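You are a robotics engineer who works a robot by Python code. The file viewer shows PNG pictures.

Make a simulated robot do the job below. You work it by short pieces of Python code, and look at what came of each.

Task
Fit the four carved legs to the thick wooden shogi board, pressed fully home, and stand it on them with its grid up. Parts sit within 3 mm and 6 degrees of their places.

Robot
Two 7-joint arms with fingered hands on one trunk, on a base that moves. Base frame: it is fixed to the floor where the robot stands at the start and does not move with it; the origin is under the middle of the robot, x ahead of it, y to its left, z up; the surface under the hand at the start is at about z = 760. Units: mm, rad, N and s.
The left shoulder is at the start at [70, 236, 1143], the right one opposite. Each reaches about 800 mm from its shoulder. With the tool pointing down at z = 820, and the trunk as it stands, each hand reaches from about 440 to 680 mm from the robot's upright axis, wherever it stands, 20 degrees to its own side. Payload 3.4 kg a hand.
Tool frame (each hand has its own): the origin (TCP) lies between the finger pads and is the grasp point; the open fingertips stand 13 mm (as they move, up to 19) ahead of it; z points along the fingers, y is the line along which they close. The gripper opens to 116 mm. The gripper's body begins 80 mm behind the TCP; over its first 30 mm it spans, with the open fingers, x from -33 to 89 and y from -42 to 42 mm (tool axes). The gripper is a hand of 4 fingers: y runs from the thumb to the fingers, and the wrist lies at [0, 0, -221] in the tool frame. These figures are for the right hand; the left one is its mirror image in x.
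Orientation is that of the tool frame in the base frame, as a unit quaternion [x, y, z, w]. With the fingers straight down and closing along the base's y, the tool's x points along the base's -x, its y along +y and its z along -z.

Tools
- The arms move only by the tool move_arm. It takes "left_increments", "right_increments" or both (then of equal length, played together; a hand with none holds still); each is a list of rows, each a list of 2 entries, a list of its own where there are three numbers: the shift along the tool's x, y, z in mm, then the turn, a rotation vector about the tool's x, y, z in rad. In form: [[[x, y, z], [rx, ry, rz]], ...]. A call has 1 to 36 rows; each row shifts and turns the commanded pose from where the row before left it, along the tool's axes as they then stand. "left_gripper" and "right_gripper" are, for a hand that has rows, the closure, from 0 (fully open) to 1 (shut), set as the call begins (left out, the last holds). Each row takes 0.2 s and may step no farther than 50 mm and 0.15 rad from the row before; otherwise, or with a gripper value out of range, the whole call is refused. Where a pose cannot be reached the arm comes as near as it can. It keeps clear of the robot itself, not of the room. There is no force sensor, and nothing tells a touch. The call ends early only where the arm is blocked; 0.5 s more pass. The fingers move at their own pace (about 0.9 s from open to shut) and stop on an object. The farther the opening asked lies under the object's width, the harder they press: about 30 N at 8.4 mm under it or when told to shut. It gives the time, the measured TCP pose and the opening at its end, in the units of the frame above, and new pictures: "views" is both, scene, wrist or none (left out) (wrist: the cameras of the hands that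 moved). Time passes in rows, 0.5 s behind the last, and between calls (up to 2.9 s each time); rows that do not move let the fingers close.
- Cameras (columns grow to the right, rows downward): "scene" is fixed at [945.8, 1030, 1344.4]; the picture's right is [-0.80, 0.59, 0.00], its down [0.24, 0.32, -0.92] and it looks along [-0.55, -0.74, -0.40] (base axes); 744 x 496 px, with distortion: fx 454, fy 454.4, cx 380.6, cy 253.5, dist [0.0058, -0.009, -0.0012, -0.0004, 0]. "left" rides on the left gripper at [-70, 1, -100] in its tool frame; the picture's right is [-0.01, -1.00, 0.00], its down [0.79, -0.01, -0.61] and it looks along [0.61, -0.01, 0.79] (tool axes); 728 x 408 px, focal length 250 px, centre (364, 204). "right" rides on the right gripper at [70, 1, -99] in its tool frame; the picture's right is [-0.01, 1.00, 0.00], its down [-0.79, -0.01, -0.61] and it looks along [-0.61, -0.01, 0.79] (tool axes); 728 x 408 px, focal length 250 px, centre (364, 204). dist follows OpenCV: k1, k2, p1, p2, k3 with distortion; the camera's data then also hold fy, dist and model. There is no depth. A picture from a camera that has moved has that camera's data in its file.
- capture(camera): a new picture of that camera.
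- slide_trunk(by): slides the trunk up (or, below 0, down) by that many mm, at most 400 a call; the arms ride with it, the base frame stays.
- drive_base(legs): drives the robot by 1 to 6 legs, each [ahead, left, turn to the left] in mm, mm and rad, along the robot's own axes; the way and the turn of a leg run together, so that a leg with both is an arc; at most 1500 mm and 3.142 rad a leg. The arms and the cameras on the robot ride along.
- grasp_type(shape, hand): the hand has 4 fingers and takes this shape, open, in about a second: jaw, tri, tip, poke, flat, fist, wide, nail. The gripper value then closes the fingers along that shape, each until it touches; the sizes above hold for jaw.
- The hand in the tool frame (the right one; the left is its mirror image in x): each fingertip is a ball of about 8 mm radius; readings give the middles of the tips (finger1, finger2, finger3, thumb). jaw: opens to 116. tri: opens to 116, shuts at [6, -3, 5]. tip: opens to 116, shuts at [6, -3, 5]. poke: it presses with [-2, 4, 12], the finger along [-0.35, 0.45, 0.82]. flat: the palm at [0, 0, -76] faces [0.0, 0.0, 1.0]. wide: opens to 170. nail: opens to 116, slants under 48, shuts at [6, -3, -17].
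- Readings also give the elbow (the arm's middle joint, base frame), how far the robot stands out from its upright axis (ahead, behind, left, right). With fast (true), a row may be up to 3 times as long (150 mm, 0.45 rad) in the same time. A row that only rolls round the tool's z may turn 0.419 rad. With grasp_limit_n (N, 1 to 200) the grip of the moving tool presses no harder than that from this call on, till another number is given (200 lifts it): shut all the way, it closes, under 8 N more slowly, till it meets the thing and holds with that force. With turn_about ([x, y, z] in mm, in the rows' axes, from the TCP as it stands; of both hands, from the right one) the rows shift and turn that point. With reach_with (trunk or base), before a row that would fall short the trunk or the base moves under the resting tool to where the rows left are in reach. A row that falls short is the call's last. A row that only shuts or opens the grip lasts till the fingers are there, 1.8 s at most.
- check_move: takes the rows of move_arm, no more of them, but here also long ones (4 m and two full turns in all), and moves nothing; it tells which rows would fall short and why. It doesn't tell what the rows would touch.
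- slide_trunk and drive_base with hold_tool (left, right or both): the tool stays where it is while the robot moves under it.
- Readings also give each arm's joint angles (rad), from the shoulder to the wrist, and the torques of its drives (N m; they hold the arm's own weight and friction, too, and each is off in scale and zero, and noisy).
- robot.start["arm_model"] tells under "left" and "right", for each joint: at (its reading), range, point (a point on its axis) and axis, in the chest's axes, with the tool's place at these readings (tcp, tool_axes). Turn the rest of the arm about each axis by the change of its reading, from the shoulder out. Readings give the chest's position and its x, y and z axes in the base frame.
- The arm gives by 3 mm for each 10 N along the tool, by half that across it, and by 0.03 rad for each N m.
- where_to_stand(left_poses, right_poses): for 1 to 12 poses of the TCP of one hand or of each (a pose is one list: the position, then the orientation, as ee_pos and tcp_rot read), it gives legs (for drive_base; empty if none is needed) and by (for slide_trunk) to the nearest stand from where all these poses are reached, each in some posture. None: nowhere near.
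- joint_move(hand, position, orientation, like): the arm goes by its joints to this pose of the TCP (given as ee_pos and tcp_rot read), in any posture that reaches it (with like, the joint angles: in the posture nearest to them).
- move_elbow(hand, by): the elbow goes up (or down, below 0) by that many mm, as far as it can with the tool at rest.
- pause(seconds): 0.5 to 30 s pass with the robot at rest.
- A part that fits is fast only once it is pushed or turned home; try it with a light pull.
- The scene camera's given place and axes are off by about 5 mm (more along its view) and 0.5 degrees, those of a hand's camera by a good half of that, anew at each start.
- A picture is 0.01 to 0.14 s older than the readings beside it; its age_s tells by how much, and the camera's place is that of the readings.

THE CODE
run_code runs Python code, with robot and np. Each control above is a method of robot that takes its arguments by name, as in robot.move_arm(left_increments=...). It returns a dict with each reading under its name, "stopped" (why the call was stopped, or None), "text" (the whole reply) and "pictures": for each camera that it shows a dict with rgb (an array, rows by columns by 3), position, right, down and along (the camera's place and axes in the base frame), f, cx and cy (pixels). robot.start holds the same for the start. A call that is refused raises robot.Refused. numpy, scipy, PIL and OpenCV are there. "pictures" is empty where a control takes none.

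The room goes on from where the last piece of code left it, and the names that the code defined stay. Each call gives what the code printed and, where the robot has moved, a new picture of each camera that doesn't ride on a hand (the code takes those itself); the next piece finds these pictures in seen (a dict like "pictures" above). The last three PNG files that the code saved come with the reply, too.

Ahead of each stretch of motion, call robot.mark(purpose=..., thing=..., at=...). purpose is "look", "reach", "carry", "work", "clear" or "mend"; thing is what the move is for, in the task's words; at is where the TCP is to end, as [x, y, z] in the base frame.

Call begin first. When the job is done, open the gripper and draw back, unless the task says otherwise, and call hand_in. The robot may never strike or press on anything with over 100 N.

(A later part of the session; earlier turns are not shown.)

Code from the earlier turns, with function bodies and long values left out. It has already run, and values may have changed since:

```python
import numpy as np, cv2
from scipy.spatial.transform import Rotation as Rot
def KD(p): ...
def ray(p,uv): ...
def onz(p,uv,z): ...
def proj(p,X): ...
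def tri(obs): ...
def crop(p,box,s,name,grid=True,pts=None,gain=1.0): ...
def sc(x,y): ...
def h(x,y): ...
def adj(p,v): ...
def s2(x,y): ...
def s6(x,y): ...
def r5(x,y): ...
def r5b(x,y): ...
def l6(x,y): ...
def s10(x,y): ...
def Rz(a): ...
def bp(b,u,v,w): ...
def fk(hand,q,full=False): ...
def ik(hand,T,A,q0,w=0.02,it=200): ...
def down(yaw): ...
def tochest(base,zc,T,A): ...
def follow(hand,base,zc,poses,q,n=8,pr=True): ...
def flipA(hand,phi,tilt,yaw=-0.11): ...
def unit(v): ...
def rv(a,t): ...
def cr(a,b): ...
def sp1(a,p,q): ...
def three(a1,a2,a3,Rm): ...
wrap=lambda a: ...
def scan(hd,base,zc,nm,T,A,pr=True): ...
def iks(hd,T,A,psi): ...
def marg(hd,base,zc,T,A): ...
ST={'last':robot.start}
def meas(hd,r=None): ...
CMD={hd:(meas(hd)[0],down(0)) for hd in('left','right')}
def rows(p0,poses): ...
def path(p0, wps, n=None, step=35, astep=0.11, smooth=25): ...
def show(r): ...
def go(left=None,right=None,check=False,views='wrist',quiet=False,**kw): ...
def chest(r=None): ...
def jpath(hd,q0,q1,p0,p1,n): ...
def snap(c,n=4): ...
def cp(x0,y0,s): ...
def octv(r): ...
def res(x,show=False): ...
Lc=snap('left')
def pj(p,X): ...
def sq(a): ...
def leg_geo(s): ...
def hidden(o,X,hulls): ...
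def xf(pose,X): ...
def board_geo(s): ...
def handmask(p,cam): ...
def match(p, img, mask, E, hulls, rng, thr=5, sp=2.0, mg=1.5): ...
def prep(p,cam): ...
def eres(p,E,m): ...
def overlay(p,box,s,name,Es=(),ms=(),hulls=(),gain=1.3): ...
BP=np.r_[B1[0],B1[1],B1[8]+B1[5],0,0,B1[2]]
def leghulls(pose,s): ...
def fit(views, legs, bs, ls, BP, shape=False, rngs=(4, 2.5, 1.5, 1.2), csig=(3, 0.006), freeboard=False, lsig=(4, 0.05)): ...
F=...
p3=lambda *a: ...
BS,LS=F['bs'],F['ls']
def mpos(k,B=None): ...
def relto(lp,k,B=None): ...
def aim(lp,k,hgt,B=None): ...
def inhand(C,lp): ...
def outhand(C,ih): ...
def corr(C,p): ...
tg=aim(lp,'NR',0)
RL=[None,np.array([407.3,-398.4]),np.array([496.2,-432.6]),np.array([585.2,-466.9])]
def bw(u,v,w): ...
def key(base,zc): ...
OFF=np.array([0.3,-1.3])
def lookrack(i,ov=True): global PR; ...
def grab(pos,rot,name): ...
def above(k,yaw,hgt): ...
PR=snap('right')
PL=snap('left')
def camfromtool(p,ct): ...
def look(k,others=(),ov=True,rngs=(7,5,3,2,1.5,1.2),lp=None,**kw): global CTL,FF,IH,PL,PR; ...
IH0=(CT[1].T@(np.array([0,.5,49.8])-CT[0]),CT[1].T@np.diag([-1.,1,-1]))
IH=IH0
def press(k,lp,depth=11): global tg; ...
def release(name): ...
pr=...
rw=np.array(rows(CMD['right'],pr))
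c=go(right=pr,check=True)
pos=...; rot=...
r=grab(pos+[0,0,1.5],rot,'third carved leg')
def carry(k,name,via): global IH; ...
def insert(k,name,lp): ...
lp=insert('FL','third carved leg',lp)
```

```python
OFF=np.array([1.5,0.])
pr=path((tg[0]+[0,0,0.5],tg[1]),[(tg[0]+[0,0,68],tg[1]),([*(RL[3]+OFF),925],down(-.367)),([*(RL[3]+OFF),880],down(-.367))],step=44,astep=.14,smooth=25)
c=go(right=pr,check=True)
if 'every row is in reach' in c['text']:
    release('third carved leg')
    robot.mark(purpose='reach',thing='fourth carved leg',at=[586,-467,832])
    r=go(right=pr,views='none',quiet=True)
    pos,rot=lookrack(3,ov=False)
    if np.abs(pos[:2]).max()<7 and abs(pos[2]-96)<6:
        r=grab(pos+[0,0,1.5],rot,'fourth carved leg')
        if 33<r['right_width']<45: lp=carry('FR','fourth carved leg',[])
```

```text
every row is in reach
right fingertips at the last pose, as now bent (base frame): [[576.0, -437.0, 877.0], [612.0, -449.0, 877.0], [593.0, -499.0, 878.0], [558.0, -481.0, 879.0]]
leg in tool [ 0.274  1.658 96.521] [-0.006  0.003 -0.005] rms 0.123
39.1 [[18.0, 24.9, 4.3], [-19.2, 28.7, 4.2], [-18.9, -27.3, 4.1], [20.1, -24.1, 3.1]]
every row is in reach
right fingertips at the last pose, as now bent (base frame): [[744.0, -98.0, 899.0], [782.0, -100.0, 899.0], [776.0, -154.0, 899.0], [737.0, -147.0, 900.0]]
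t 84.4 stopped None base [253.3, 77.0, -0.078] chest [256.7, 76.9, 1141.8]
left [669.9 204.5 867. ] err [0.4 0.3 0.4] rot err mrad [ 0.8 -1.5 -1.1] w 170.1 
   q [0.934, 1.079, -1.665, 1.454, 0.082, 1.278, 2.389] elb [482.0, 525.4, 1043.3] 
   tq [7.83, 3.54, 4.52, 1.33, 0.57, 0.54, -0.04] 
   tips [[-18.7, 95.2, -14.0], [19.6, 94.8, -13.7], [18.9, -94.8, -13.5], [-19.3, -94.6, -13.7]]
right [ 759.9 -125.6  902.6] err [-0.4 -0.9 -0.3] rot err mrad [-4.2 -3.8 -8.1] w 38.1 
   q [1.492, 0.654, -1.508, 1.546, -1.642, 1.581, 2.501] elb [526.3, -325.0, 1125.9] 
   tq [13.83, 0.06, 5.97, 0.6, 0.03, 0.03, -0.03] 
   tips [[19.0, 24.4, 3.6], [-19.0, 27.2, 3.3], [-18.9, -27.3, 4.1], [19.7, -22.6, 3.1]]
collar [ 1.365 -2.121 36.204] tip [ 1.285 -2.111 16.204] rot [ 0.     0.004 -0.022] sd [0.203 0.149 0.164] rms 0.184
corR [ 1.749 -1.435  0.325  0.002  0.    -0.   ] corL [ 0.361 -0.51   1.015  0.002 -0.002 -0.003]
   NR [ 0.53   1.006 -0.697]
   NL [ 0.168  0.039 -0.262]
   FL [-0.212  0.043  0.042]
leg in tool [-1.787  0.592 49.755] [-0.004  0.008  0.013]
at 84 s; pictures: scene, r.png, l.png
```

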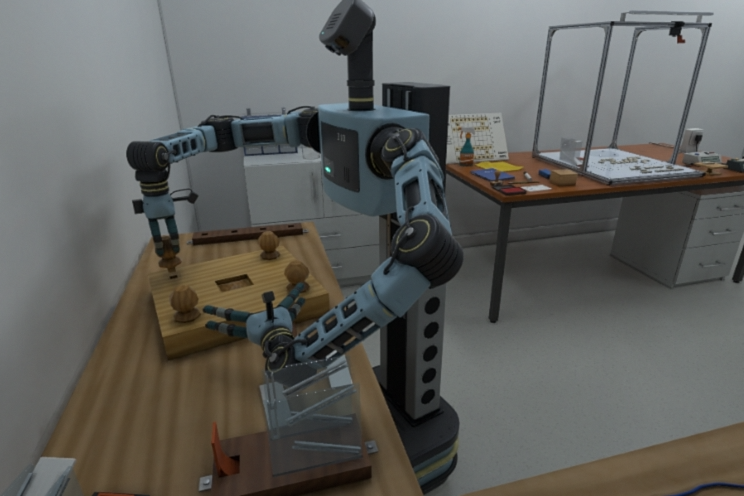

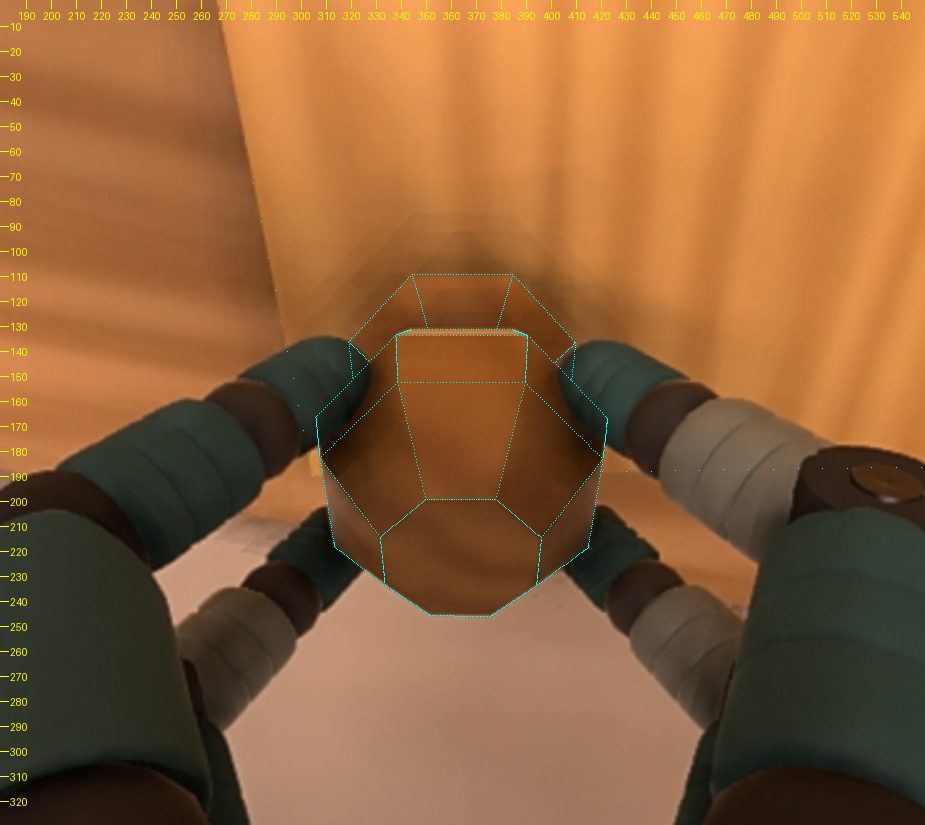

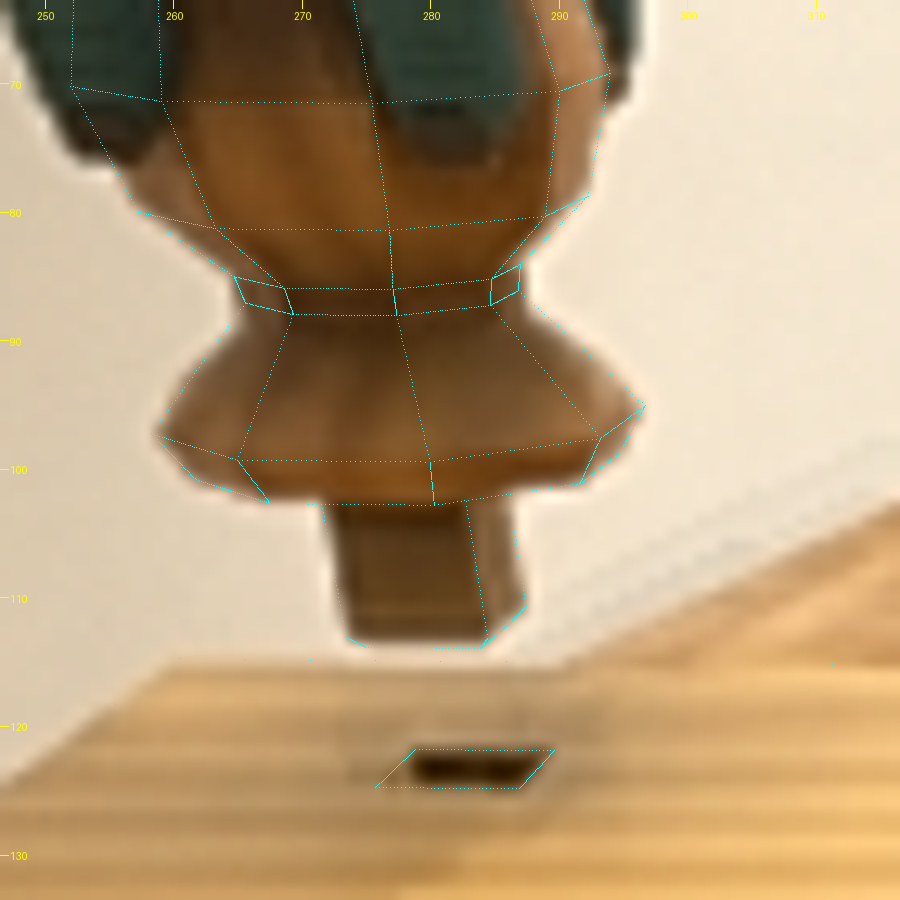

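```python
lp=insert('FR','fourth carved leg',lp)
```

```text
collar [0.204 0.051 7.868] tip [  0.171   0.034 -12.132] rot [-0.001  0.002  0.003] sd [0.197 0.134 0.17 ] rms 0.179
corR [ 0.692 -1.508 -1.489  0.003 -0.001  0.   ] corL [-0.514 -0.671  0.925  0.002 -0.002  0.002]
   NR [ 0.472  0.028 -0.627]
   NL [-0.148 -0.395 -0.442]
   FL [-0.465 -0.245 -0.104]
leg in tool [-0.981  0.564 51.587] [-0.007  0.006  0.017]
[13.1, -1.18, 6.2, 1.06, 0.29, -0.33, -0.05] [ 0.9 -0.8  0.4]
pressed: err [ 1.6 -0.8  9.8] [1.88, -1.76, -1.49, 1.18, 0.97, -0.36, -0.01]
collar [ 0.108 -0.209 -0.202] tip [  0.187  -0.116 -20.202] rot [ 0.005 -0.004  0.001] sd [0.214 0.157 0.183] rms 0.173
corR [-0.392 -1.667 -0.946  0.004 -0.004  0.   ] corL [ 0.284  0.116  0.881  0.002 -0.004  0.   ]
   NR [-0.207 -0.98  -0.703]
   NL [-0.164 -0.574 -0.611]
   FL [-0.67  -0.326  0.085]
leg in tool [-0.176  0.346 50.259] [-0.012  0.006  0.018]
pulled: err [ 1.2 -0.9 -2. ] [14.2, 0.15, 6.29, 1.64, 0.75, 0.61, 0.07]
collar [ 0.247 -0.218 -0.256] tip [  0.363  -0.11  -20.255] rot [ 0.005 -0.006  0.003] sd [0.226 0.159 0.185] rms 0.179
corR [ 0.087 -2.062 -2.041  0.004 -0.004  0.004] corL [ 0.346 -0.246  1.015  0.    -0.004  0.   ]
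   NR [-0.019  0.583 -0.813]
   NL [-0.355 -0.206 -0.645]
   FL [-0.72  -0.145  0.139]
leg in tool [-1.003  0.393 52.013] [-0.011 -0.002  0.017]
at 89 s; pictures: scene, r.png, l.png
```

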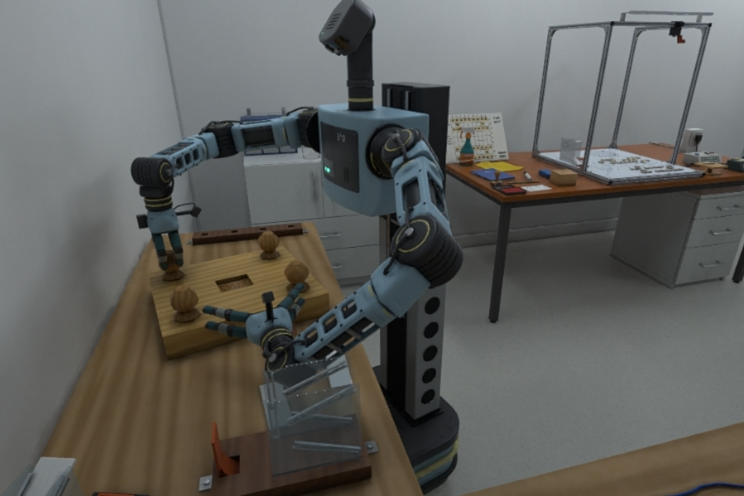

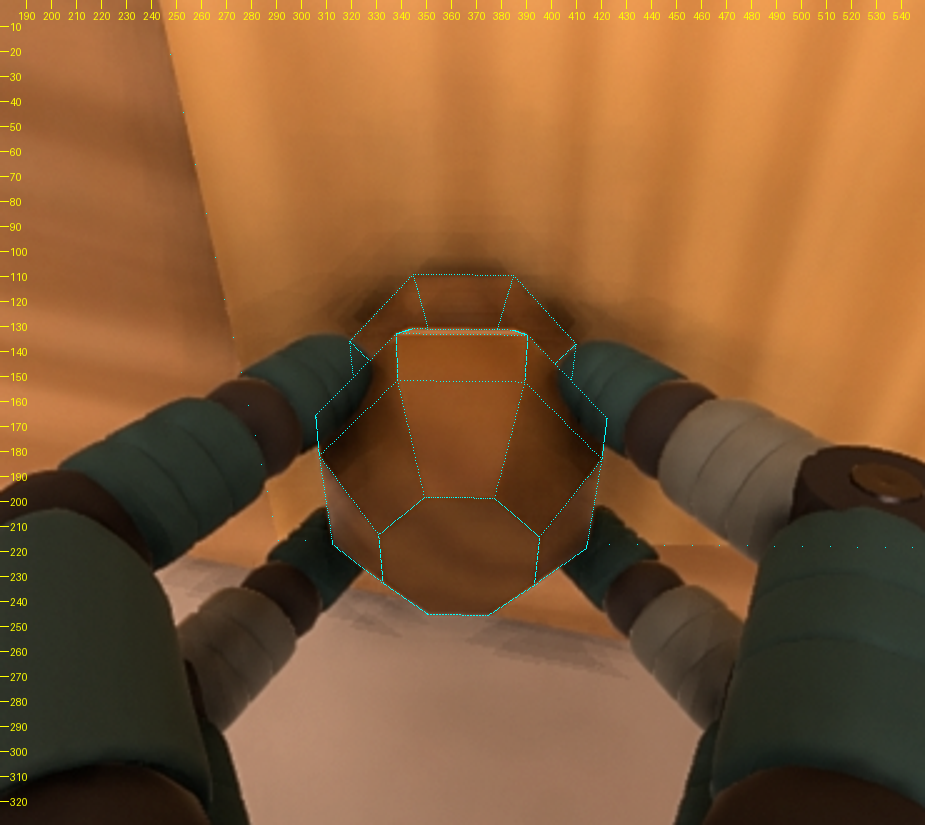

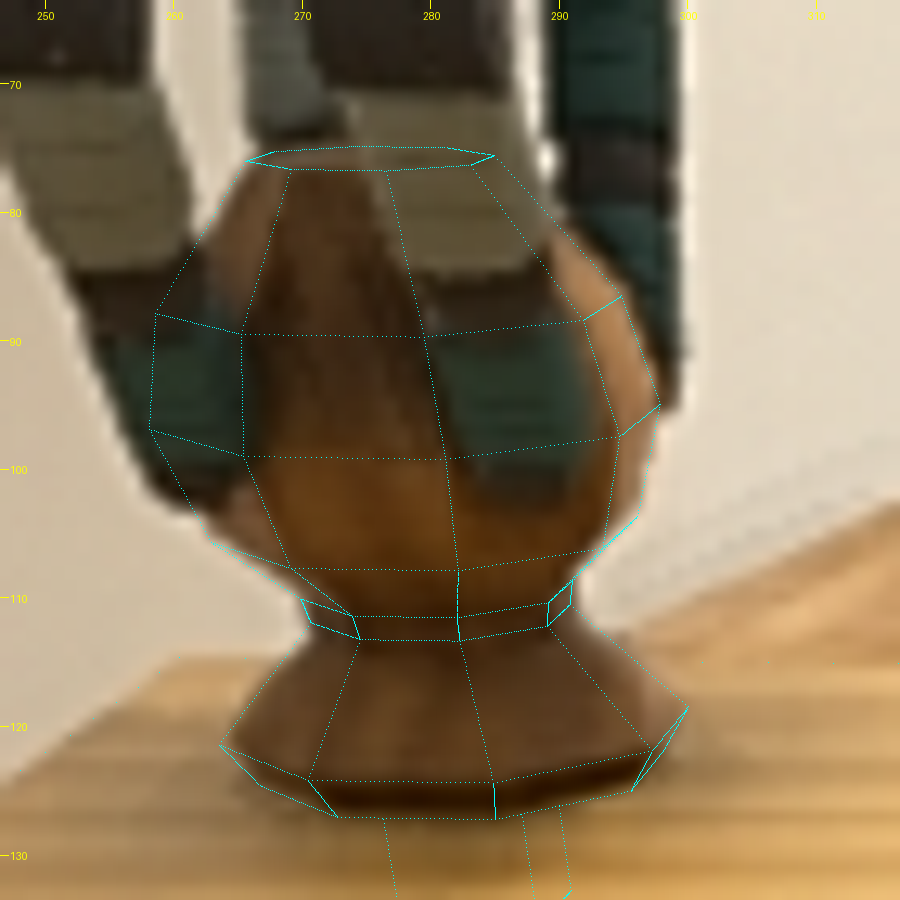

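```python
def onplane(p,uv,T,A,x):
    o,d=ray(p,uv); o=A.T@(o-T); d=A.T@d; return o+d*(x-o[0])/d[0]
r8=cp(560,30,8)
Tl,Al=Lc['tool']
for nm,uv in[('tip',(235,712)),('dip',(462,640)),('pip',(745,540)),('base',(1260,250)),('nailend',(150,765)),('nailroot',(235,785))]:
    print(nm,onplane(F['C'][0],r8(*uv),Tl,Al,19))
for nm,uv in[('tip',(545,830)),('dip',(830,765)),('pip',(1200,650)),('nailend',(440,897)),('nailroot',(540,928))]:
    print(nm,onplane(F['C'][0],r8(*uv),Tl,Al,-19))
Sn=snap('scene',8); crop(Sn,(190,270,350,400),8,'s.png',gain=1.8)
crop(PL,(60,130,230,290),6,'l.png',gain=1.6)
crop(PR,(520,0,728,240),5,'r.png',gain=1.4)
```

```text
tip [19.  67.   3.9]
dip [ 19.   61.4 -18.2]
pip [ 19.   53.6 -44.2]
base [ 19.   29.8 -80.6]
nailend [19.  72.2 10.9]
nailroot [19.  75.5 -0.2]
tip [-19.   65.3   6.3]
dip [-19.   61.5 -18.4]
pip [-19.   53.8 -47.3]
nailend [-19.   71.1  13. ]
nailroot [-19.   75.5   0.7]
at 89 s; pictures: s.png, l.png, r.png
```

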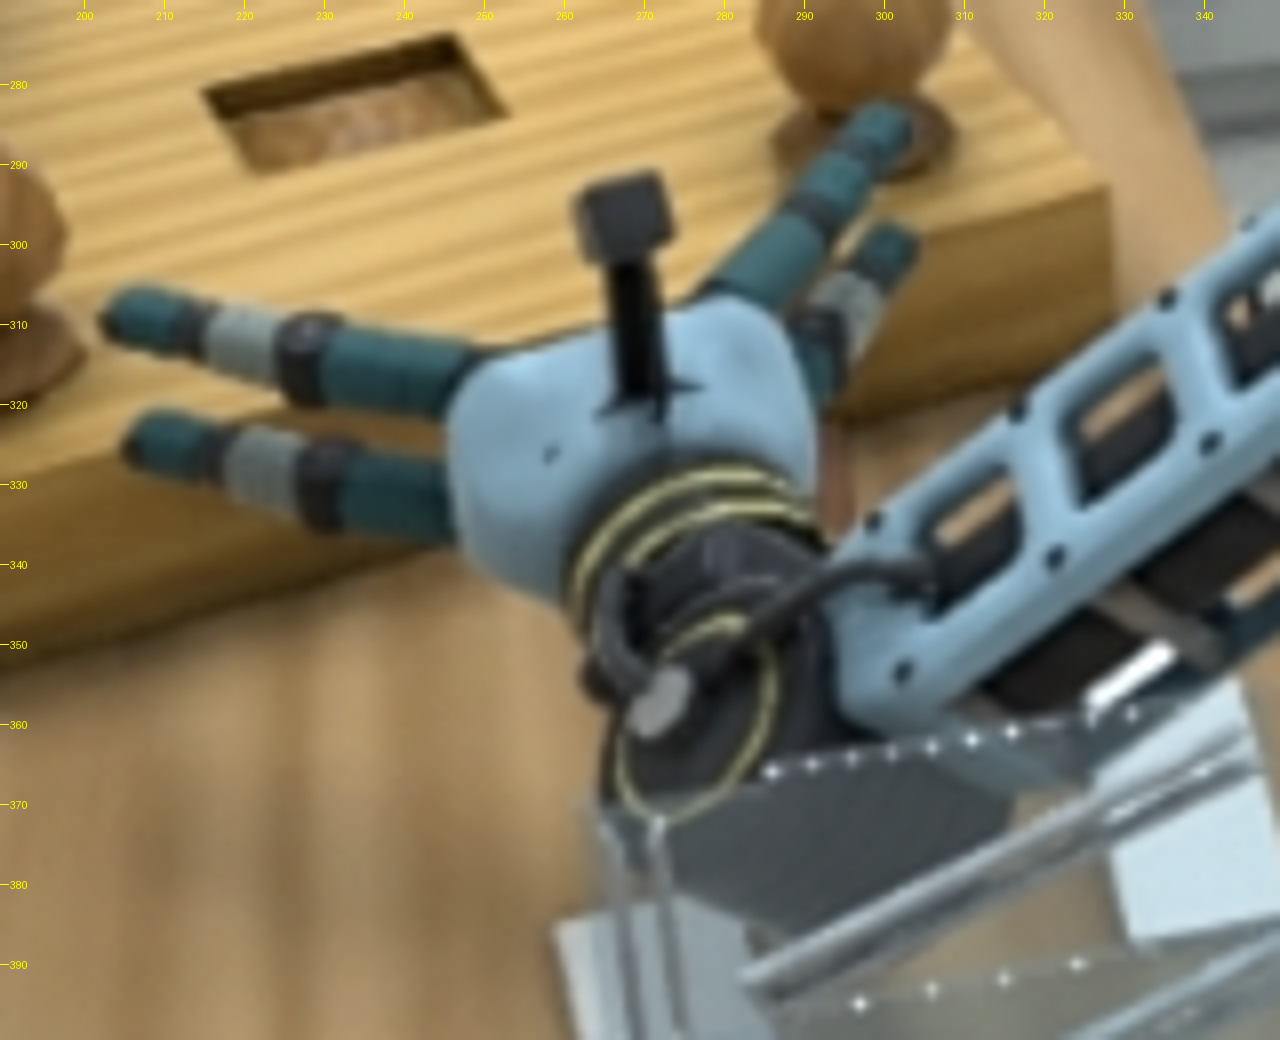

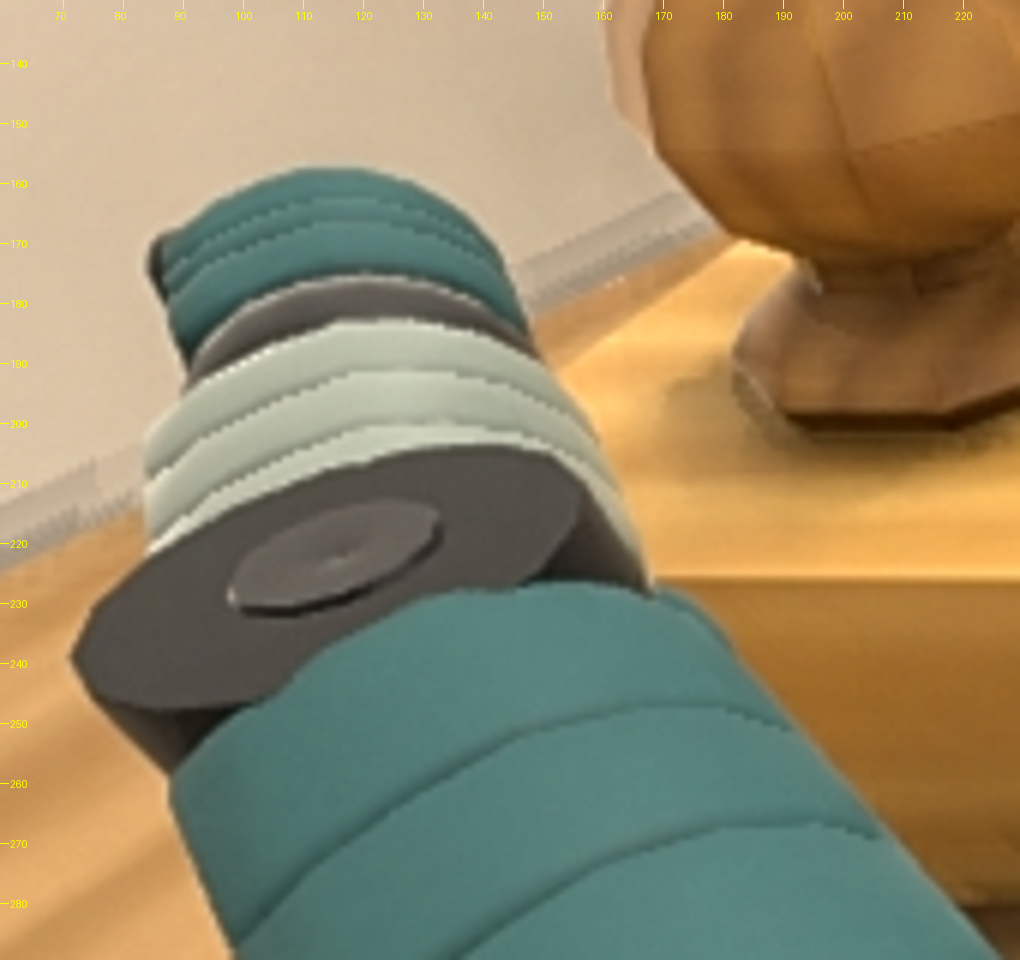

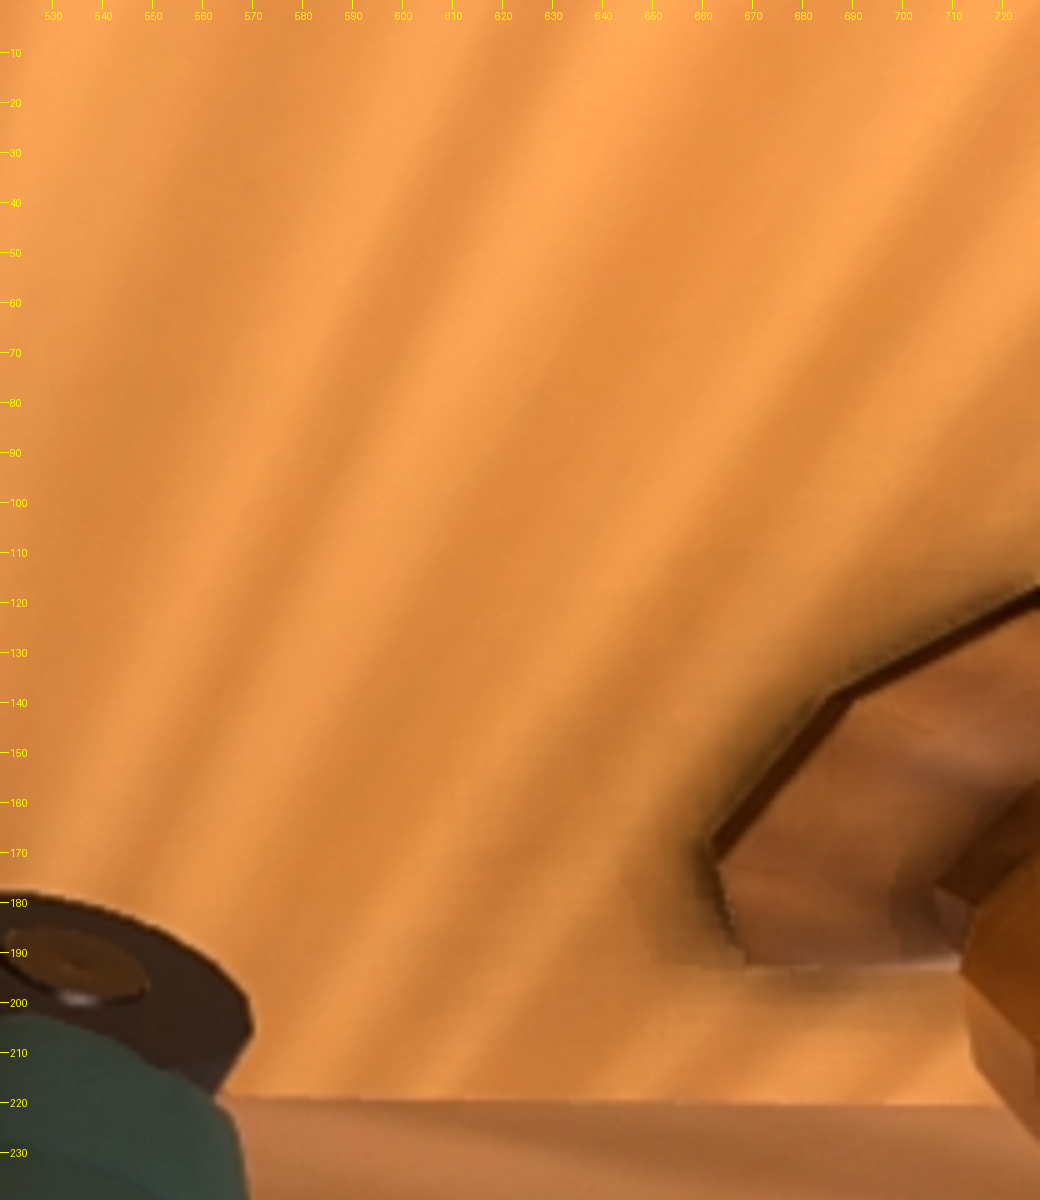

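```python
YAW=BP[5]; SG={'left':1,'right':-1}
def hp(hd,c,phi,tilt,gap):
    # c: centre of the clamp axis; gap: pad to side face (negative squeezes)
    s=SG[hd]; A=flipA(hd,phi,tilt,YAW); Pc=np.array(c)+Rz(YAW)@np.array([0,s*(BS[1]+8+gap),0])
    return Pc-A@np.array([19.*s,0,-13.5]),A
c0=bw(0,0,-23); T0_=np.radians(15); T1_=np.radians(-20); print(c0)
base=ST['last']['robot x, y, heading']
def ext(phi):
    d=23+5*phi/np.pi
    pts=[(182.5,d),(182.5,d-57),(126.5+28,d+42),(126.5+25,d+55),(126.5+13,d+70.4)]
    return max(u*abs(np.sin(phi))-w*np.cos(phi) for u,w in pts)
def tilt(phi): return (T0_+T1_)/2+(T0_-T1_)/2*np.cos(phi)
for zc in(1140,1080,1040):
    print(zc)
    for ph in(0,.8,1.57,2.4,np.pi):
        for hd in('right','left'): scan(hd,base,zc,hd[0]+'%.1f'%ph,*hp(hd,[c0[0],c0[1],760+ext(ph)+(20 if 0<ph<3 else 0)],-ph,tilt(ph),-2))
pre={hd:hp(hd,c0+[0,0,65],0,T0_,22) for hd in SG}; print(pre)
T,A=CMD['right']
pr=path(CMD['right'],[(T+[0,0,55],A),(pre['right'][0]+[10,-10,60],pre['right'][1]@Rot.from_rotvec([0,.0,0]).as_matrix()),pre['right']],step=40,astep=.14,smooth=35)
pl=path(CMD['left'],[pre['left']],n=len(pr))
print(len(pr)); rw=np.array(rows(CMD['right'],pr)); print(np.linalg.norm(rw,axis=2).max(0)*[1,100])
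tips=np.array([[x,y,-13.5] for x in(19,-19) for y in(95,-95)])
for T,A in pr: 
    tp=tips@A.T+T; print(T,'low tip',tp[tp[:,2].argmin()],'dist to legs',min(np.linalg.norm(tp-(mpos(k)+[0,0,42]),axis=1).min() for k in('FR','NR')).round(),'wrist',T-221*A[:,2])
go(pl,pr,check=True);
```

```text
[647.1   0.4 793.6]
1140
r0.0     psi 20..150 n=27 best 100 marg 0.38 [ 0.51  0.88 -1.23  1.01 -0.01  1.63  2.36] [ 391.6 -362.8  975.1]
l0.0     psi -5..145 n=31 best 90 marg 0.56 [ 0.58  0.75 -1.31  1.1  -0.03  1.45  2.37] [478.5 464.5 961.3]
r0.8     psi 15..125 n=23 best 105 marg 0.60 [ 0.92  1.31 -1.49  1.62  0.03  1.4   1.76] [ 362.1 -424.3 1083.6]
l0.8     psi 0..125 n=26 best 95 marg 0.80 [ 0.93  1.12 -1.46  1.68 -0.03  1.2   1.82] [ 474.5  532.9 1056.1]
r1.6     psi 5..170 n=34 best 60 marg 0.65 [-0.25  0.87  0.13  1.87 -0.7   1.35  1.62] [ 272.9 -372.6  966.6]
l1.6     psi -10..155 n=32 best 35 marg 0.58 [-0.04  0.53 -0.    1.94 -1.07  1.38  1.85] [368.8 445.3 903. ]
r2.4     psi -5..125 n=27 best 60 marg 0.73 [-0.31  0.78  0.05  1.78 -0.56  1.27  0.57] [ 257.9 -352.6  947.7]
l2.4     psi -20..125 n=30 best 30 marg 0.66 [-0.16  0.41  0.    1.85 -0.99  1.3   0.81] [336.5 416.8 887. ]
r3.1     psi 15..150 n=28 best 95 marg 0.40 [ 0.45  0.9  -1.13  1.12  0.01  1.61 -0.74] [ 382.3 -366.4  974.8]
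l3.1     psi -5..140 n=30 best 85 marg 0.57 [ 0.55  0.75 -1.23  1.19 -0.02  1.43 -0.74] [472.8 466.6 958.7]
1080
r0.0     psi 45..140 n=20 best 100 marg 0.51 [ 0.51  1.07 -1.18  1.32  0.04  1.5   2.43] [ 370.3 -395.1  951.3]
l0.0     psi 35..135 n=21 best 105 marg 0.68 [ 0.91  0.93 -1.7   1.39  0.25  1.33  2.28] [498.2 499.8 962.5]
r0.8     psi 10..165 n=32 best 100 marg 0.64 [ 0.88  1.41 -1.3   1.75  0.03  1.37  1.91] [ 341.4 -431.4 1042. ]
l0.8     psi -5..150 n=31 best 70 marg 0.69 [ 0.38  1.03 -0.61  1.82 -0.39  1.21  2.26] [435.6 527.4 943.9]
r1.6     psi 5..165 n=33 best 45 marg 0.54 [-0.15  0.72  0.3   1.97 -0.83  1.44  1.92] [ 285.6 -348.4  879.3]
l1.6     psi -10..150 n=33 best 20 marg 0.47 [ 0.06  0.34  0.15  2.05 -1.21  1.53  2.13] [389.2 400.9 825.7]
r2.4     psi -10..170 n=37 best 35 marg 0.57 [-0.23  0.47  0.33  1.94 -0.87  1.41  0.98] [ 264.5 -292.5  841.7]
l2.4     psi -25..155 n=34 best 10 marg 0.51 [-0.09  0.14  0.2   2.01 -1.23  1.48  1.12] [345.7 350.6 808.2]
r3.1     psi 5..140 n=28 best 90 marg 0.52 [ 0.33  1.04 -0.91  1.4  -0.01  1.48 -0.62] [ 354.6 -390.5  936.8]
l3.1     psi -10..135 n=30 best 85 marg 0.71 [ 0.57  0.91 -1.19  1.46  0.02  1.3  -0.67] [464.7 498.7 925.8]
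1040
r0.0     psi 55..135 n=17 best 105 marg 0.56 [ 0.68  1.2  -1.35  1.48  0.15  1.44  2.42] [ 368.2 -411.8  946.3]
l0.0     psi 50..130 n=17 best 105 marg 0.68 [ 1.02  1.02 -1.75  1.54  0.28  1.27  2.32] [494.1 516.2 947.6]
r0.8     psi 10..165 n=32 best 95 marg 0.66 [ 0.6   1.45 -0.91  1.82  0.01  1.35  2.04] [ 328.6 -433.4 1005.3]
l0.8     psi 5..150 n=30 best 70 marg 0.63 [ 0.43  1.07 -0.57  1.88 -0.35  1.18  2.35] [438.6 534.1 917.7]
r1.6     psi 0..160 n=33 best 35 marg 0.49 [-0.04  0.63  0.37  2.02 -0.89  1.51  2.11] [ 309.2 -332.   824.6]
l1.6     psi -10..150 n=33 best 15 marg 0.42 [ 0.15  0.29  0.19  2.1  -1.23  1.57  2.28] [411.9 387.4 786.7]
r2.4     psi -10..165 n=36 best 25 marg 0.49 [-0.14  0.37  0.42  2.02 -0.96  1.47  1.18] [ 285.1 -270.3  788.5]
l2.4     psi -25..155 n=37 best 5 marg 0.42 [-0.03  0.08  0.25  2.09 -1.28  1.52  1.27] [362.3 334.7 767.1]
r3.1     psi 0..130 n=27 best 90 marg 0.59 [ 0.3   1.13 -0.84  1.55  0.02  1.42 -0.57] [ 344.2 -403.8  916.4]
l3.1     psi -15..130 n=30 best 80 marg 0.78 [ 0.49  0.96 -1.02  1.6  -0.04  1.23 -0.56] [451.2 510.9 890.9]
{'left': (array([667.8, 188.2, 880.5]), array([[-0. ,  1. , -0.1],
       [-0.3, -0.1, -1. ],
       [-1. ,  0. ,  0.3]])), 'right': (array([ 626.5, -187.4,  880.5]), array([[-0. ,  1. ,  0.1],
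       [-0.3, -0.1,  1. ],
       [ 1. ,  0. ,  0.3]]))}
24
[19.  13.8]
[ 758.6 -122.5  878.4] low tip [ 731.  -215.3  891.7] dist to legs 102.0 wrist [ 757.4 -122.4 1099.4]
[ 758.6 -122.5  892.9] low tip [ 731.  -215.3  906.3] dist to legs 107.0 wrist [ 757.4 -122.4 1113.9]
[ 757.8 -122.9  910. ] low tip [ 767.5 -219.5  922.6] dist to legs 116.0 wrist [ 758.4 -125.1 1131. ]
[ 755.  -124.7  923.2] low tip [ 762.6 -221.8  932.1] dist to legs 123.0 wrist [ 761.8 -134.7 1143.9]
[ 749.1 -128.3  926.5] low tip [ 751.8 -226.1  927.8] dist to legs 124.0 wrist [ 768.4 -155.6 1145. ]
[ 741.6 -132.9  927.5] low tip [ 737.6 -230.3  919.6] dist to legs 123.0 wrist [ 774.9 -182.2 1140.3]
[ 734.2 -137.5  928.4] low tip [ 722.9 -233.2  912. ] dist to legs 121.0 wrist [ 779.5 -208.9 1132.5]
[ 726.7 -142.   929.3] low tip [ 707.7 -234.9  905.2] dist to legs 118.0 wrist [ 781.9 -235.4 1121.9]
[ 719.3 -146.6  930.2] low tip [ 692.1 -235.4  899.4] dist to legs 116.0 wrist [ 781.8 -261.3 1108.5]
[ 711.8 -151.2  931.2] low tip [ 676.4 -234.7  894.6] dist to legs 113.0 wrist [ 779.2 -286.1 1092.7]
[ 704.4 -155.7  932.1] low tip [ 660.7 -233.   891. ] dist to legs 110.0 wrist [ 773.9 -309.5 1074.8]
[ 697.  -160.3  933. ] low tip [ 645.1 -230.4  888.7] dist to legs 108.0 wrist [ 765.9 -331.  1055.2]
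[ 689.5 -164.9  933.9] low tip [ 629.8 -227.   887.7] dist to legs 105.0 wrist [ 755.2 -350.5 1034.2]
[ 682.1 -169.4  934.8] low tip [ 615.  -223.   888.1] dist to legs 104.0 wrist [ 741.9 -367.5 1012.3]
[ 674.6 -174.   935.8] low tip [ 600.7 -218.6  889.8] dist to legs 102.0 wrist [ 726.1 -382.   989.9]
[ 667.2 -178.5  936.7] low tip [ 587.2 -213.9  892.9] dist to legs 102.0 wrist [ 708.  -393.6  967.4]
[ 659.8 -183.1  937.6] low tip [ 574.5 -209.   897.3] dist to legs 103.0 wrist [ 687.7 -402.2  945.3]
[ 652.3 -187.7  938.5] low tip [ 562.7 -204.2  902.9] dist to legs 106.0 wrist [ 665.5 -407.8  924. ]
[ 644.9 -192.2  939.4] low tip [ 552.  -199.7  909.7] dist to legs 109.0 wrist [ 641.7 -410.4  904. ]
[ 638.5 -195.   935.8] low tip [ 543.9 -195.8  911.2] dist to legs 110.0 wrist [ 622.  -409.5  885.5]
[ 633.7 -193.9  921.1] low tip [ 538.4 -192.1  898.8] dist to legs 104.0 wrist [ 611.4 -406.5  865. ]
[ 630.2 -191.1  902.7] low tip [ 534.8 -188.8  880.8] dist to legs 97.0 wrist [ 606.8 -403.3  845.5]
[ 627.8 -188.7  888.4] low tip [ 721.3 -207.2  866.5] dist to legs 93.0 wrist [ 604.4 -400.9  831.2]
[ 626.5 -187.4  880.5] low tip [ 720.  -205.9  858.6] dist to legs 92.0 wrist [ 603.1 -399.6  823.3]
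every row is in reach
left fingertips at the last pose, as now bent (base frame): [[763.0, 196.0, 896.0], [762.0, 186.0, 859.0], [573.0, 207.0, 859.0], [574.0, 217.0, 895.0]]
right fingertips at the last pose, as now bent (base frame): [[651.0, -191.0, 900.0], [654.0, -182.0, 863.0], [600.0, -176.0, 863.0], [603.0, -187.0, 902.0]]
at 89 s; pictures: scene
```

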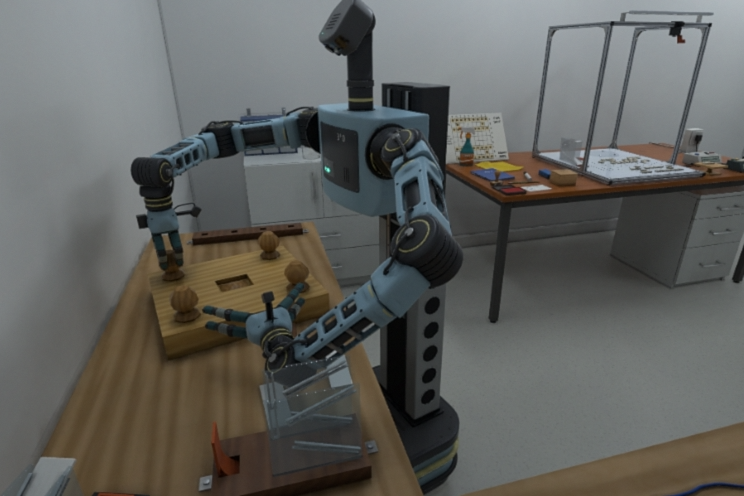

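```python
def hp(hd,c,phi,tilt,gap):
    s=SG[hd]; A=flipA(hd,phi,-tilt,YAW); Pc=np.array(c)+Rz(YAW)@np.array([0,s*(BS[1]+8+gap),0])
    return Pc-A@np.array([19.*s,0,-13.5]),A
for ph in(0,np.pi/2,np.pi):
    for hd in SG:
        T,A=hp(hd,[c0[0],c0[1],760+ext(ph)],-ph,tilt(ph),0); s=SG[hd]
        print(hd,round(ph,2),'tcp',T,'wrist',T-221*A[:,2],'cam',T+A@[-95*s,0,-112],'pad',T+A@[19*s,95,-13.5],'free',T+A@[-19*s,95,-13.5])
for zc in(1140,1080):
    print(zc)
    for ph in(0,.8,1.57,2.4,np.pi):
        for hd in('right','left'): scan(hd,base,zc,hd[0]+'%.1f'%ph,*hp(hd,[c0[0],c0[1],760+ext(ph)+(20 if 0<ph<3 else 0)],-ph,tilt(ph),-2))
pre={hd:hp(hd,c0+[0,0,30],0,T0_,22) for hd in SG}; print(pre['left'][0],pre['right'][0])
T,A=CMD['right']
Am=A@Rot.from_rotvec(.75*Rot.from_matrix(A.T@pre['right'][1]).as_rotvec()).as_matrix()
pr=path(CMD['right'],[(T+[0,0,50],A),(pre['right'][0]+[25,-15,85],Am),pre['right']],step=40,astep=.14,smooth=35)
pl=path(CMD['left'],[pre['left']],n=len(pr))
print(len(pr)); rw=np.array(rows(CMD['right'],pr)); print(np.linalg.norm(rw,axis=2).max(0)*[1,100])
for T,A in pr: 
    tp=tips@A.T+T; print(T,'low tip',tp[tp[:,2].argmin()],'dist to legs',min(np.linalg.norm(tp-(mpos(k)+[0,0,42]),axis=1).min() for k in('FR','NR')).round(),'wrist',T-221*A[:,2])
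go(pl,pr,check=True);
```

```text
left 0 tcp [664.3 156.6 808.9] wrist [687.6 368.8 866.1] cam [673.4 239.7 929.6] pad [760.7 164.1 794. ] free [759.6 154.3 830.7]
right 0 tcp [ 629.9 -155.8  808.9] wrist [ 606.6 -368.   866.1] cam [ 620.8 -238.9  929.6] pad [ 722.4 -184.   794. ] free [ 723.5 -174.2  830.7]
left 1.57 tcp [645.4 164.  942.5] wrist [679.1 382.4 942.5] cam [568.6 289.2 942.5] pad [ 666.2  174.4 1037.5] free [ 628.7  180.2 1037.5]
right 1.57 tcp [ 609.9 -158.9  942.5] wrist [ 595.3 -379.4  942.5] cam [ 507.7 -264.4  942.5] pad [ 628.  -173.6 1037.5] free [ 590.1 -171.1 1037.5]
left 3.14 tcp [665.6 168.3 835.9] wrist [688.3 374.7 911.5] cam [680.6 305.2 785. ] pad [571.8 184.8 858.4] free [573.2 197.7 822.7]
right 3.14 tcp [ 628.6 -167.5  835.9] wrist [ 605.9 -373.9  911.5] cam [ 613.6 -304.4  785. ] pad [ 533.5 -163.2  858.4] free [ 532.1 -176.2  822.7]
1140
r0.0     psi 65..135 n=15 best 115 marg 0.57 [ 1.07  1.2  -1.85  1.52 -0.08  1.06  2.43] [ 389.8 -414.4 1074.8]
l0.0     psi 70..130 n=13 best 110 marg 0.54 [ 1.17  1.   -1.94  1.58 -0.03  0.88  2.46] [ 507.6  512.6 1064.7]
r0.8     psi 5..170 n=34 best 65 marg 0.58 [-0.32  0.95  0.15  1.93 -0.76  1.22  2.4 ] [ 263.6 -383.9  983.3]
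l0.8     psi -10..155 n=33 best 65 marg 0.51 [ 0.02  0.99 -0.3   2.   -0.8   0.97  2.44] [385.8 529.2 982.2]
r1.6     psi 10..170 n=33 best 85 marg 0.72 [-0.07  1.25 -0.27  1.8  -0.33  1.28  1.32] [ 304.9 -419.6 1044.8]
l1.6     psi -5..155 n=31 best 45 marg 0.65 [ 0.05  0.68 -0.14  1.87 -0.92  1.35  1.77] [391.1 474.4 926.6]
r2.4     psi 25..165 n=27 best 105 marg 0.71 [ 1.28  1.36 -1.76  1.69 -0.21  1.29  0.33] [ 363.4 -428.6 1111.4]
l2.4     psi 10..150 n=26 best 75 marg 0.77 [ 0.54  1.04 -0.81  1.75 -0.65  1.24  0.72] [ 453.2  526.7 1017. ]
r3.1     psi 15..125 n=23 best 90 marg 0.86 [ 0.23  1.22 -0.69  1.65 -0.62  1.12 -0.27] [ 331.3 -414.9 1036.6]
l3.1     psi 0..125 n=26 best 60 marg 0.80 [ 0.18  0.83 -0.47  1.71 -1.1   1.19  0.06] [412.8 497.  953.5]
1080
r0.0     psi 10..165 n=13 best 115 marg 0.42 [ 1.46  1.31 -2.14  1.7  -0.05  1.03  2.52] [ 375.5 -426.  1055.6]
l0.0     psi -5..125 n=19 best 110 marg 0.44 [ 1.41  1.1  -2.07  1.76 -0.02  0.84  2.56] [ 499.5  529.1 1043.2]
r0.8     psi 5..165 n=33 best 70 marg 0.48 [-0.38  1.09  0.28  2.03 -0.63  1.15  2.48] [ 265.6 -405.6  959. ]
l0.8     psi -10..150 n=31 best 70 marg 0.41 [ 0.1   1.12 -0.29  2.11 -0.69  0.9   2.54] [397.7 548.1 957.7]
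r1.6     psi 10..165 n=32 best 60 marg 0.61 [-0.14  0.96  0.15  1.9  -0.61  1.39  1.75] [ 293.1 -388.5  925.2]
l1.6     psi -5..150 n=32 best 35 marg 0.54 [ 0.11  0.58 -0.01  1.97 -1.    1.42  2.01] [403.1 453.6 855.1]
r2.4     psi 25..160 n=28 best 100 marg 0.70 [ 1.43  1.44 -1.75  1.79 -0.22  1.31  0.49] [ 345.6 -433.2 1067. ]
l2.4     psi 10..150 n=29 best 65 marg 0.67 [ 0.46  1.   -0.53  1.85 -0.74  1.3   0.96] [448.6 522.7 946.3]
r3.1     psi 15..165 n=31 best 75 marg 0.72 [-0.05  1.12 -0.17  1.79 -0.82  1.24  0.01] [ 306.6 -407.2  956.4]
l3.1     psi 0..150 n=29 best 50 marg 0.66 [ 0.13  0.76 -0.25  1.85 -1.21  1.31  0.28] [406.9 487.  881.7]
[666.7 178.5 838.5] [ 627.5 -177.6  838.5]
20
[23.7 13.3]
[ 758.6 -122.5  878.7] low tip [ 731.  -215.3  892. ] dist to legs 102.0 wrist [ 757.4 -122.4 1099.7]
[ 758.6 -122.5  894.6] low tip [ 731.  -215.3  907.9] dist to legs 108.0 wrist [ 757.4 -122.4 1115.6]
[ 756.7 -123.8  910.3] low tip [ 765.3 -220.5  922.3] dist to legs 116.0 wrist [ 758.2 -127.1 1131.3]
[ 751.3 -127.3  920.2] low tip [ 755.4 -224.7  927.9] dist to legs 119.0 wrist [ 760.  -140.3 1140.7]
[ 741.9 -133.5  920.9] low tip [ 737.5 -231.3  921.2] dist to legs 115.0 wrist [ 762.  -164.2 1138.8]
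[ 732.3 -139.8  921.1] low tip [ 719.  -236.5  914.7] dist to legs 110.0 wrist [ 762.2 -189.  1134.5]
[ 722.8 -146.1  921.4] low tip [ 700.3 -240.5  908.9] dist to legs 105.0 wrist [ 760.4 -214.2 1128.3]
[ 713.3 -152.4  921.7] low tip [ 681.5 -243.2  903.9] dist to legs 100.0 wrist [ 756.4 -239.4 1120.3]
[ 703.8 -158.7  922. ] low tip [ 662.8 -244.7  899.8] dist to legs 95.0 wrist [ 750.1 -264.3 1110.6]
[ 694.2 -165.1  922.3] low tip [ 644.3 -245.1  896.6] dist to legs 92.0 wrist [ 741.5 -288.6 1099.3]
[ 684.7 -171.4  922.6] low tip [ 626.2 -244.5  894.4] dist to legs 90.0 wrist [ 730.6 -311.9 1086.8]
[ 675.2 -177.7  922.8] low tip [ 608.7 -243.   893.3] dist to legs 91.0 wrist [ 717.4 -334.1 1073.1]
[ 665.6 -184.   923.1] low tip [ 591.8 -240.8  893.3] dist to legs 93.0 wrist [ 702.  -354.7 1058.7]
[ 656.4 -189.4  921.4] low tip [ 576.  -237.1  892.5] dist to legs 96.0 wrist [ 684.6 -372.7 1041.7]
[ 648.4 -189.8  908.6] low tip [ 562.4 -227.9  881.5] dist to legs 91.0 wrist [ 666.6 -383.7 1013.1]
[ 641.6 -186.1  886.3] low tip [ 551.1 -214.2  862.1] dist to legs 83.0 wrist [ 647.9 -388.3  975.1]
[ 636.  -182.7  867.4] low tip [ 542.6 -202.7  846.5] dist to legs 82.0 wrist [ 631.4 -390.2  943.5]
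[ 631.8 -180.2  853.2] low tip [ 536.7 -194.   835.1] dist to legs 80.0 wrist [ 618.3 -390.5  919.9]
[ 629.  -178.5  843.6] low tip [ 533.  -188.2  827.5] dist to legs 82.0 wrist [ 609.1 -390.2  904. ]
[ 627.5 -177.6  838.5] low tip [ 720.  -205.9  823.6] dist to legs 83.0 wrist [ 604.2 -389.8  895.7]
every row is in reach
left fingertips at the last pose, as now bent (base frame): [[761.0, 177.0, 861.0], [762.0, 186.0, 825.0], [574.0, 208.0, 824.0], [572.0, 198.0, 861.0]]
right fingertips at the last pose, as now bent (base frame): [[653.0, -172.0, 856.0], [654.0, -182.0, 819.0], [600.0, -176.0, 819.0], [605.0, -167.0, 858.0]]
at 89 s; pictures: scene
```

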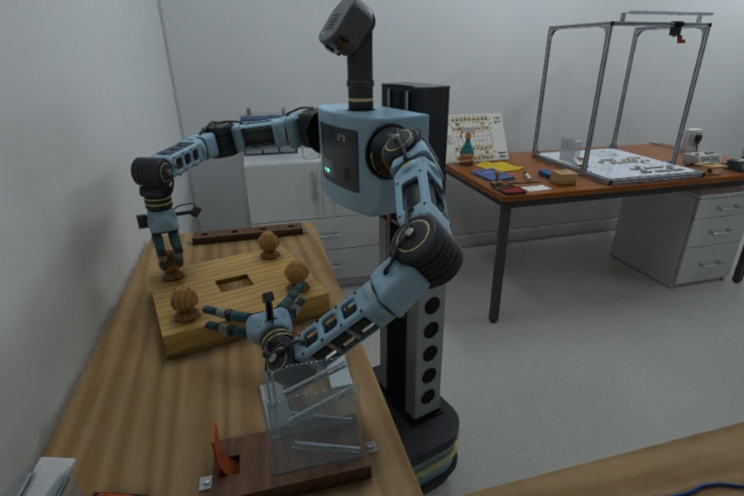

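```python
robot.mark(purpose='clear',thing='fourth carved leg',at=[758,-123,920])
r=robot.grasp_type(shape='wide',hand='right'); ST['last']=r; print(r['right_fingertips'],r['right_width'])
if r['right_width']>150:
    fin={hd:hp(hd,c0,0,T0_,12) for hd in SG}
    T,A=CMD['right']
    pr=path(CMD['right'],[(T+[0,0,50],A),(pre['right'][0]+[25,-15,85],Am),pre['right'],fin['right']],step=40,astep=.14,smooth=25)
    pl=path(CMD['left'],[pre['left'],fin['left']],n=len(pr),smooth=20)
    robot.mark(purpose='reach',thing='shogi board',at=[float(v) for v in hp('right',c0,0,T0_,0)[0]])
    r=go(pl,pr,views='none')
PR=snap('right');PL=snap('left')
crop(PR,(0,0,728,408),2,'r.png',grid=False);crop(PL,(0,0,728,408),2,'l.png',grid=False)
Sn=snap('scene',6); crop(Sn,(130,170,400,420),5,'s.png',gain=1.6)
```

```text
[[18.8, 89.6, -10.0], [-19.3, 88.6, -9.3], [-19.5, -91.1, -9.9], [19.6, -90.8, -11.5]] 166.7
t 95.1 stopped None base [253.3, 77.0, -0.078] chest [256.1, 76.4, 1143.3]
left [665.9 167.9 808.6] err [ 0.3 -0.6  0.1] rot err mrad [-4.6  0.7 -1.4] w 170.1 
   q [1.018, 1.054, -1.744, 1.573, -0.168, 0.922, 2.529] elb [492.9, 523.6, 1056.6] 
   tq [8.05, 2.76, 4.68, 1.09, 0.61, 0.53, -0.1] 
   tips [[-18.7, 95.2, -14.0], [19.6, 94.8, -13.7], [18.9, -94.8, -13.5], [-19.3, -94.6, -13.7]]
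right [ 627.7 -168.7  809.4] err [-0.9 -1.   0.9] rot err mrad [-2.4 -0.  -6.5] w 169.9 
   q [0.73, 1.234, -1.419, 1.515, -0.255, 1.105, 2.536] elb [363.4, -417.9, 1055.9] 
   tq [8.09, 6.35, 4.61, 1.7, 0.62, 0.42, 0.01] 
   tips [[19.1, 93.5, -12.7], [-19.1, 94.1, -12.2], [-18.8, -94.8, -13.8], [19.1, -94.0, -13.3]]
at 95 s; pictures: scene, r.png, l.png, s.png
```

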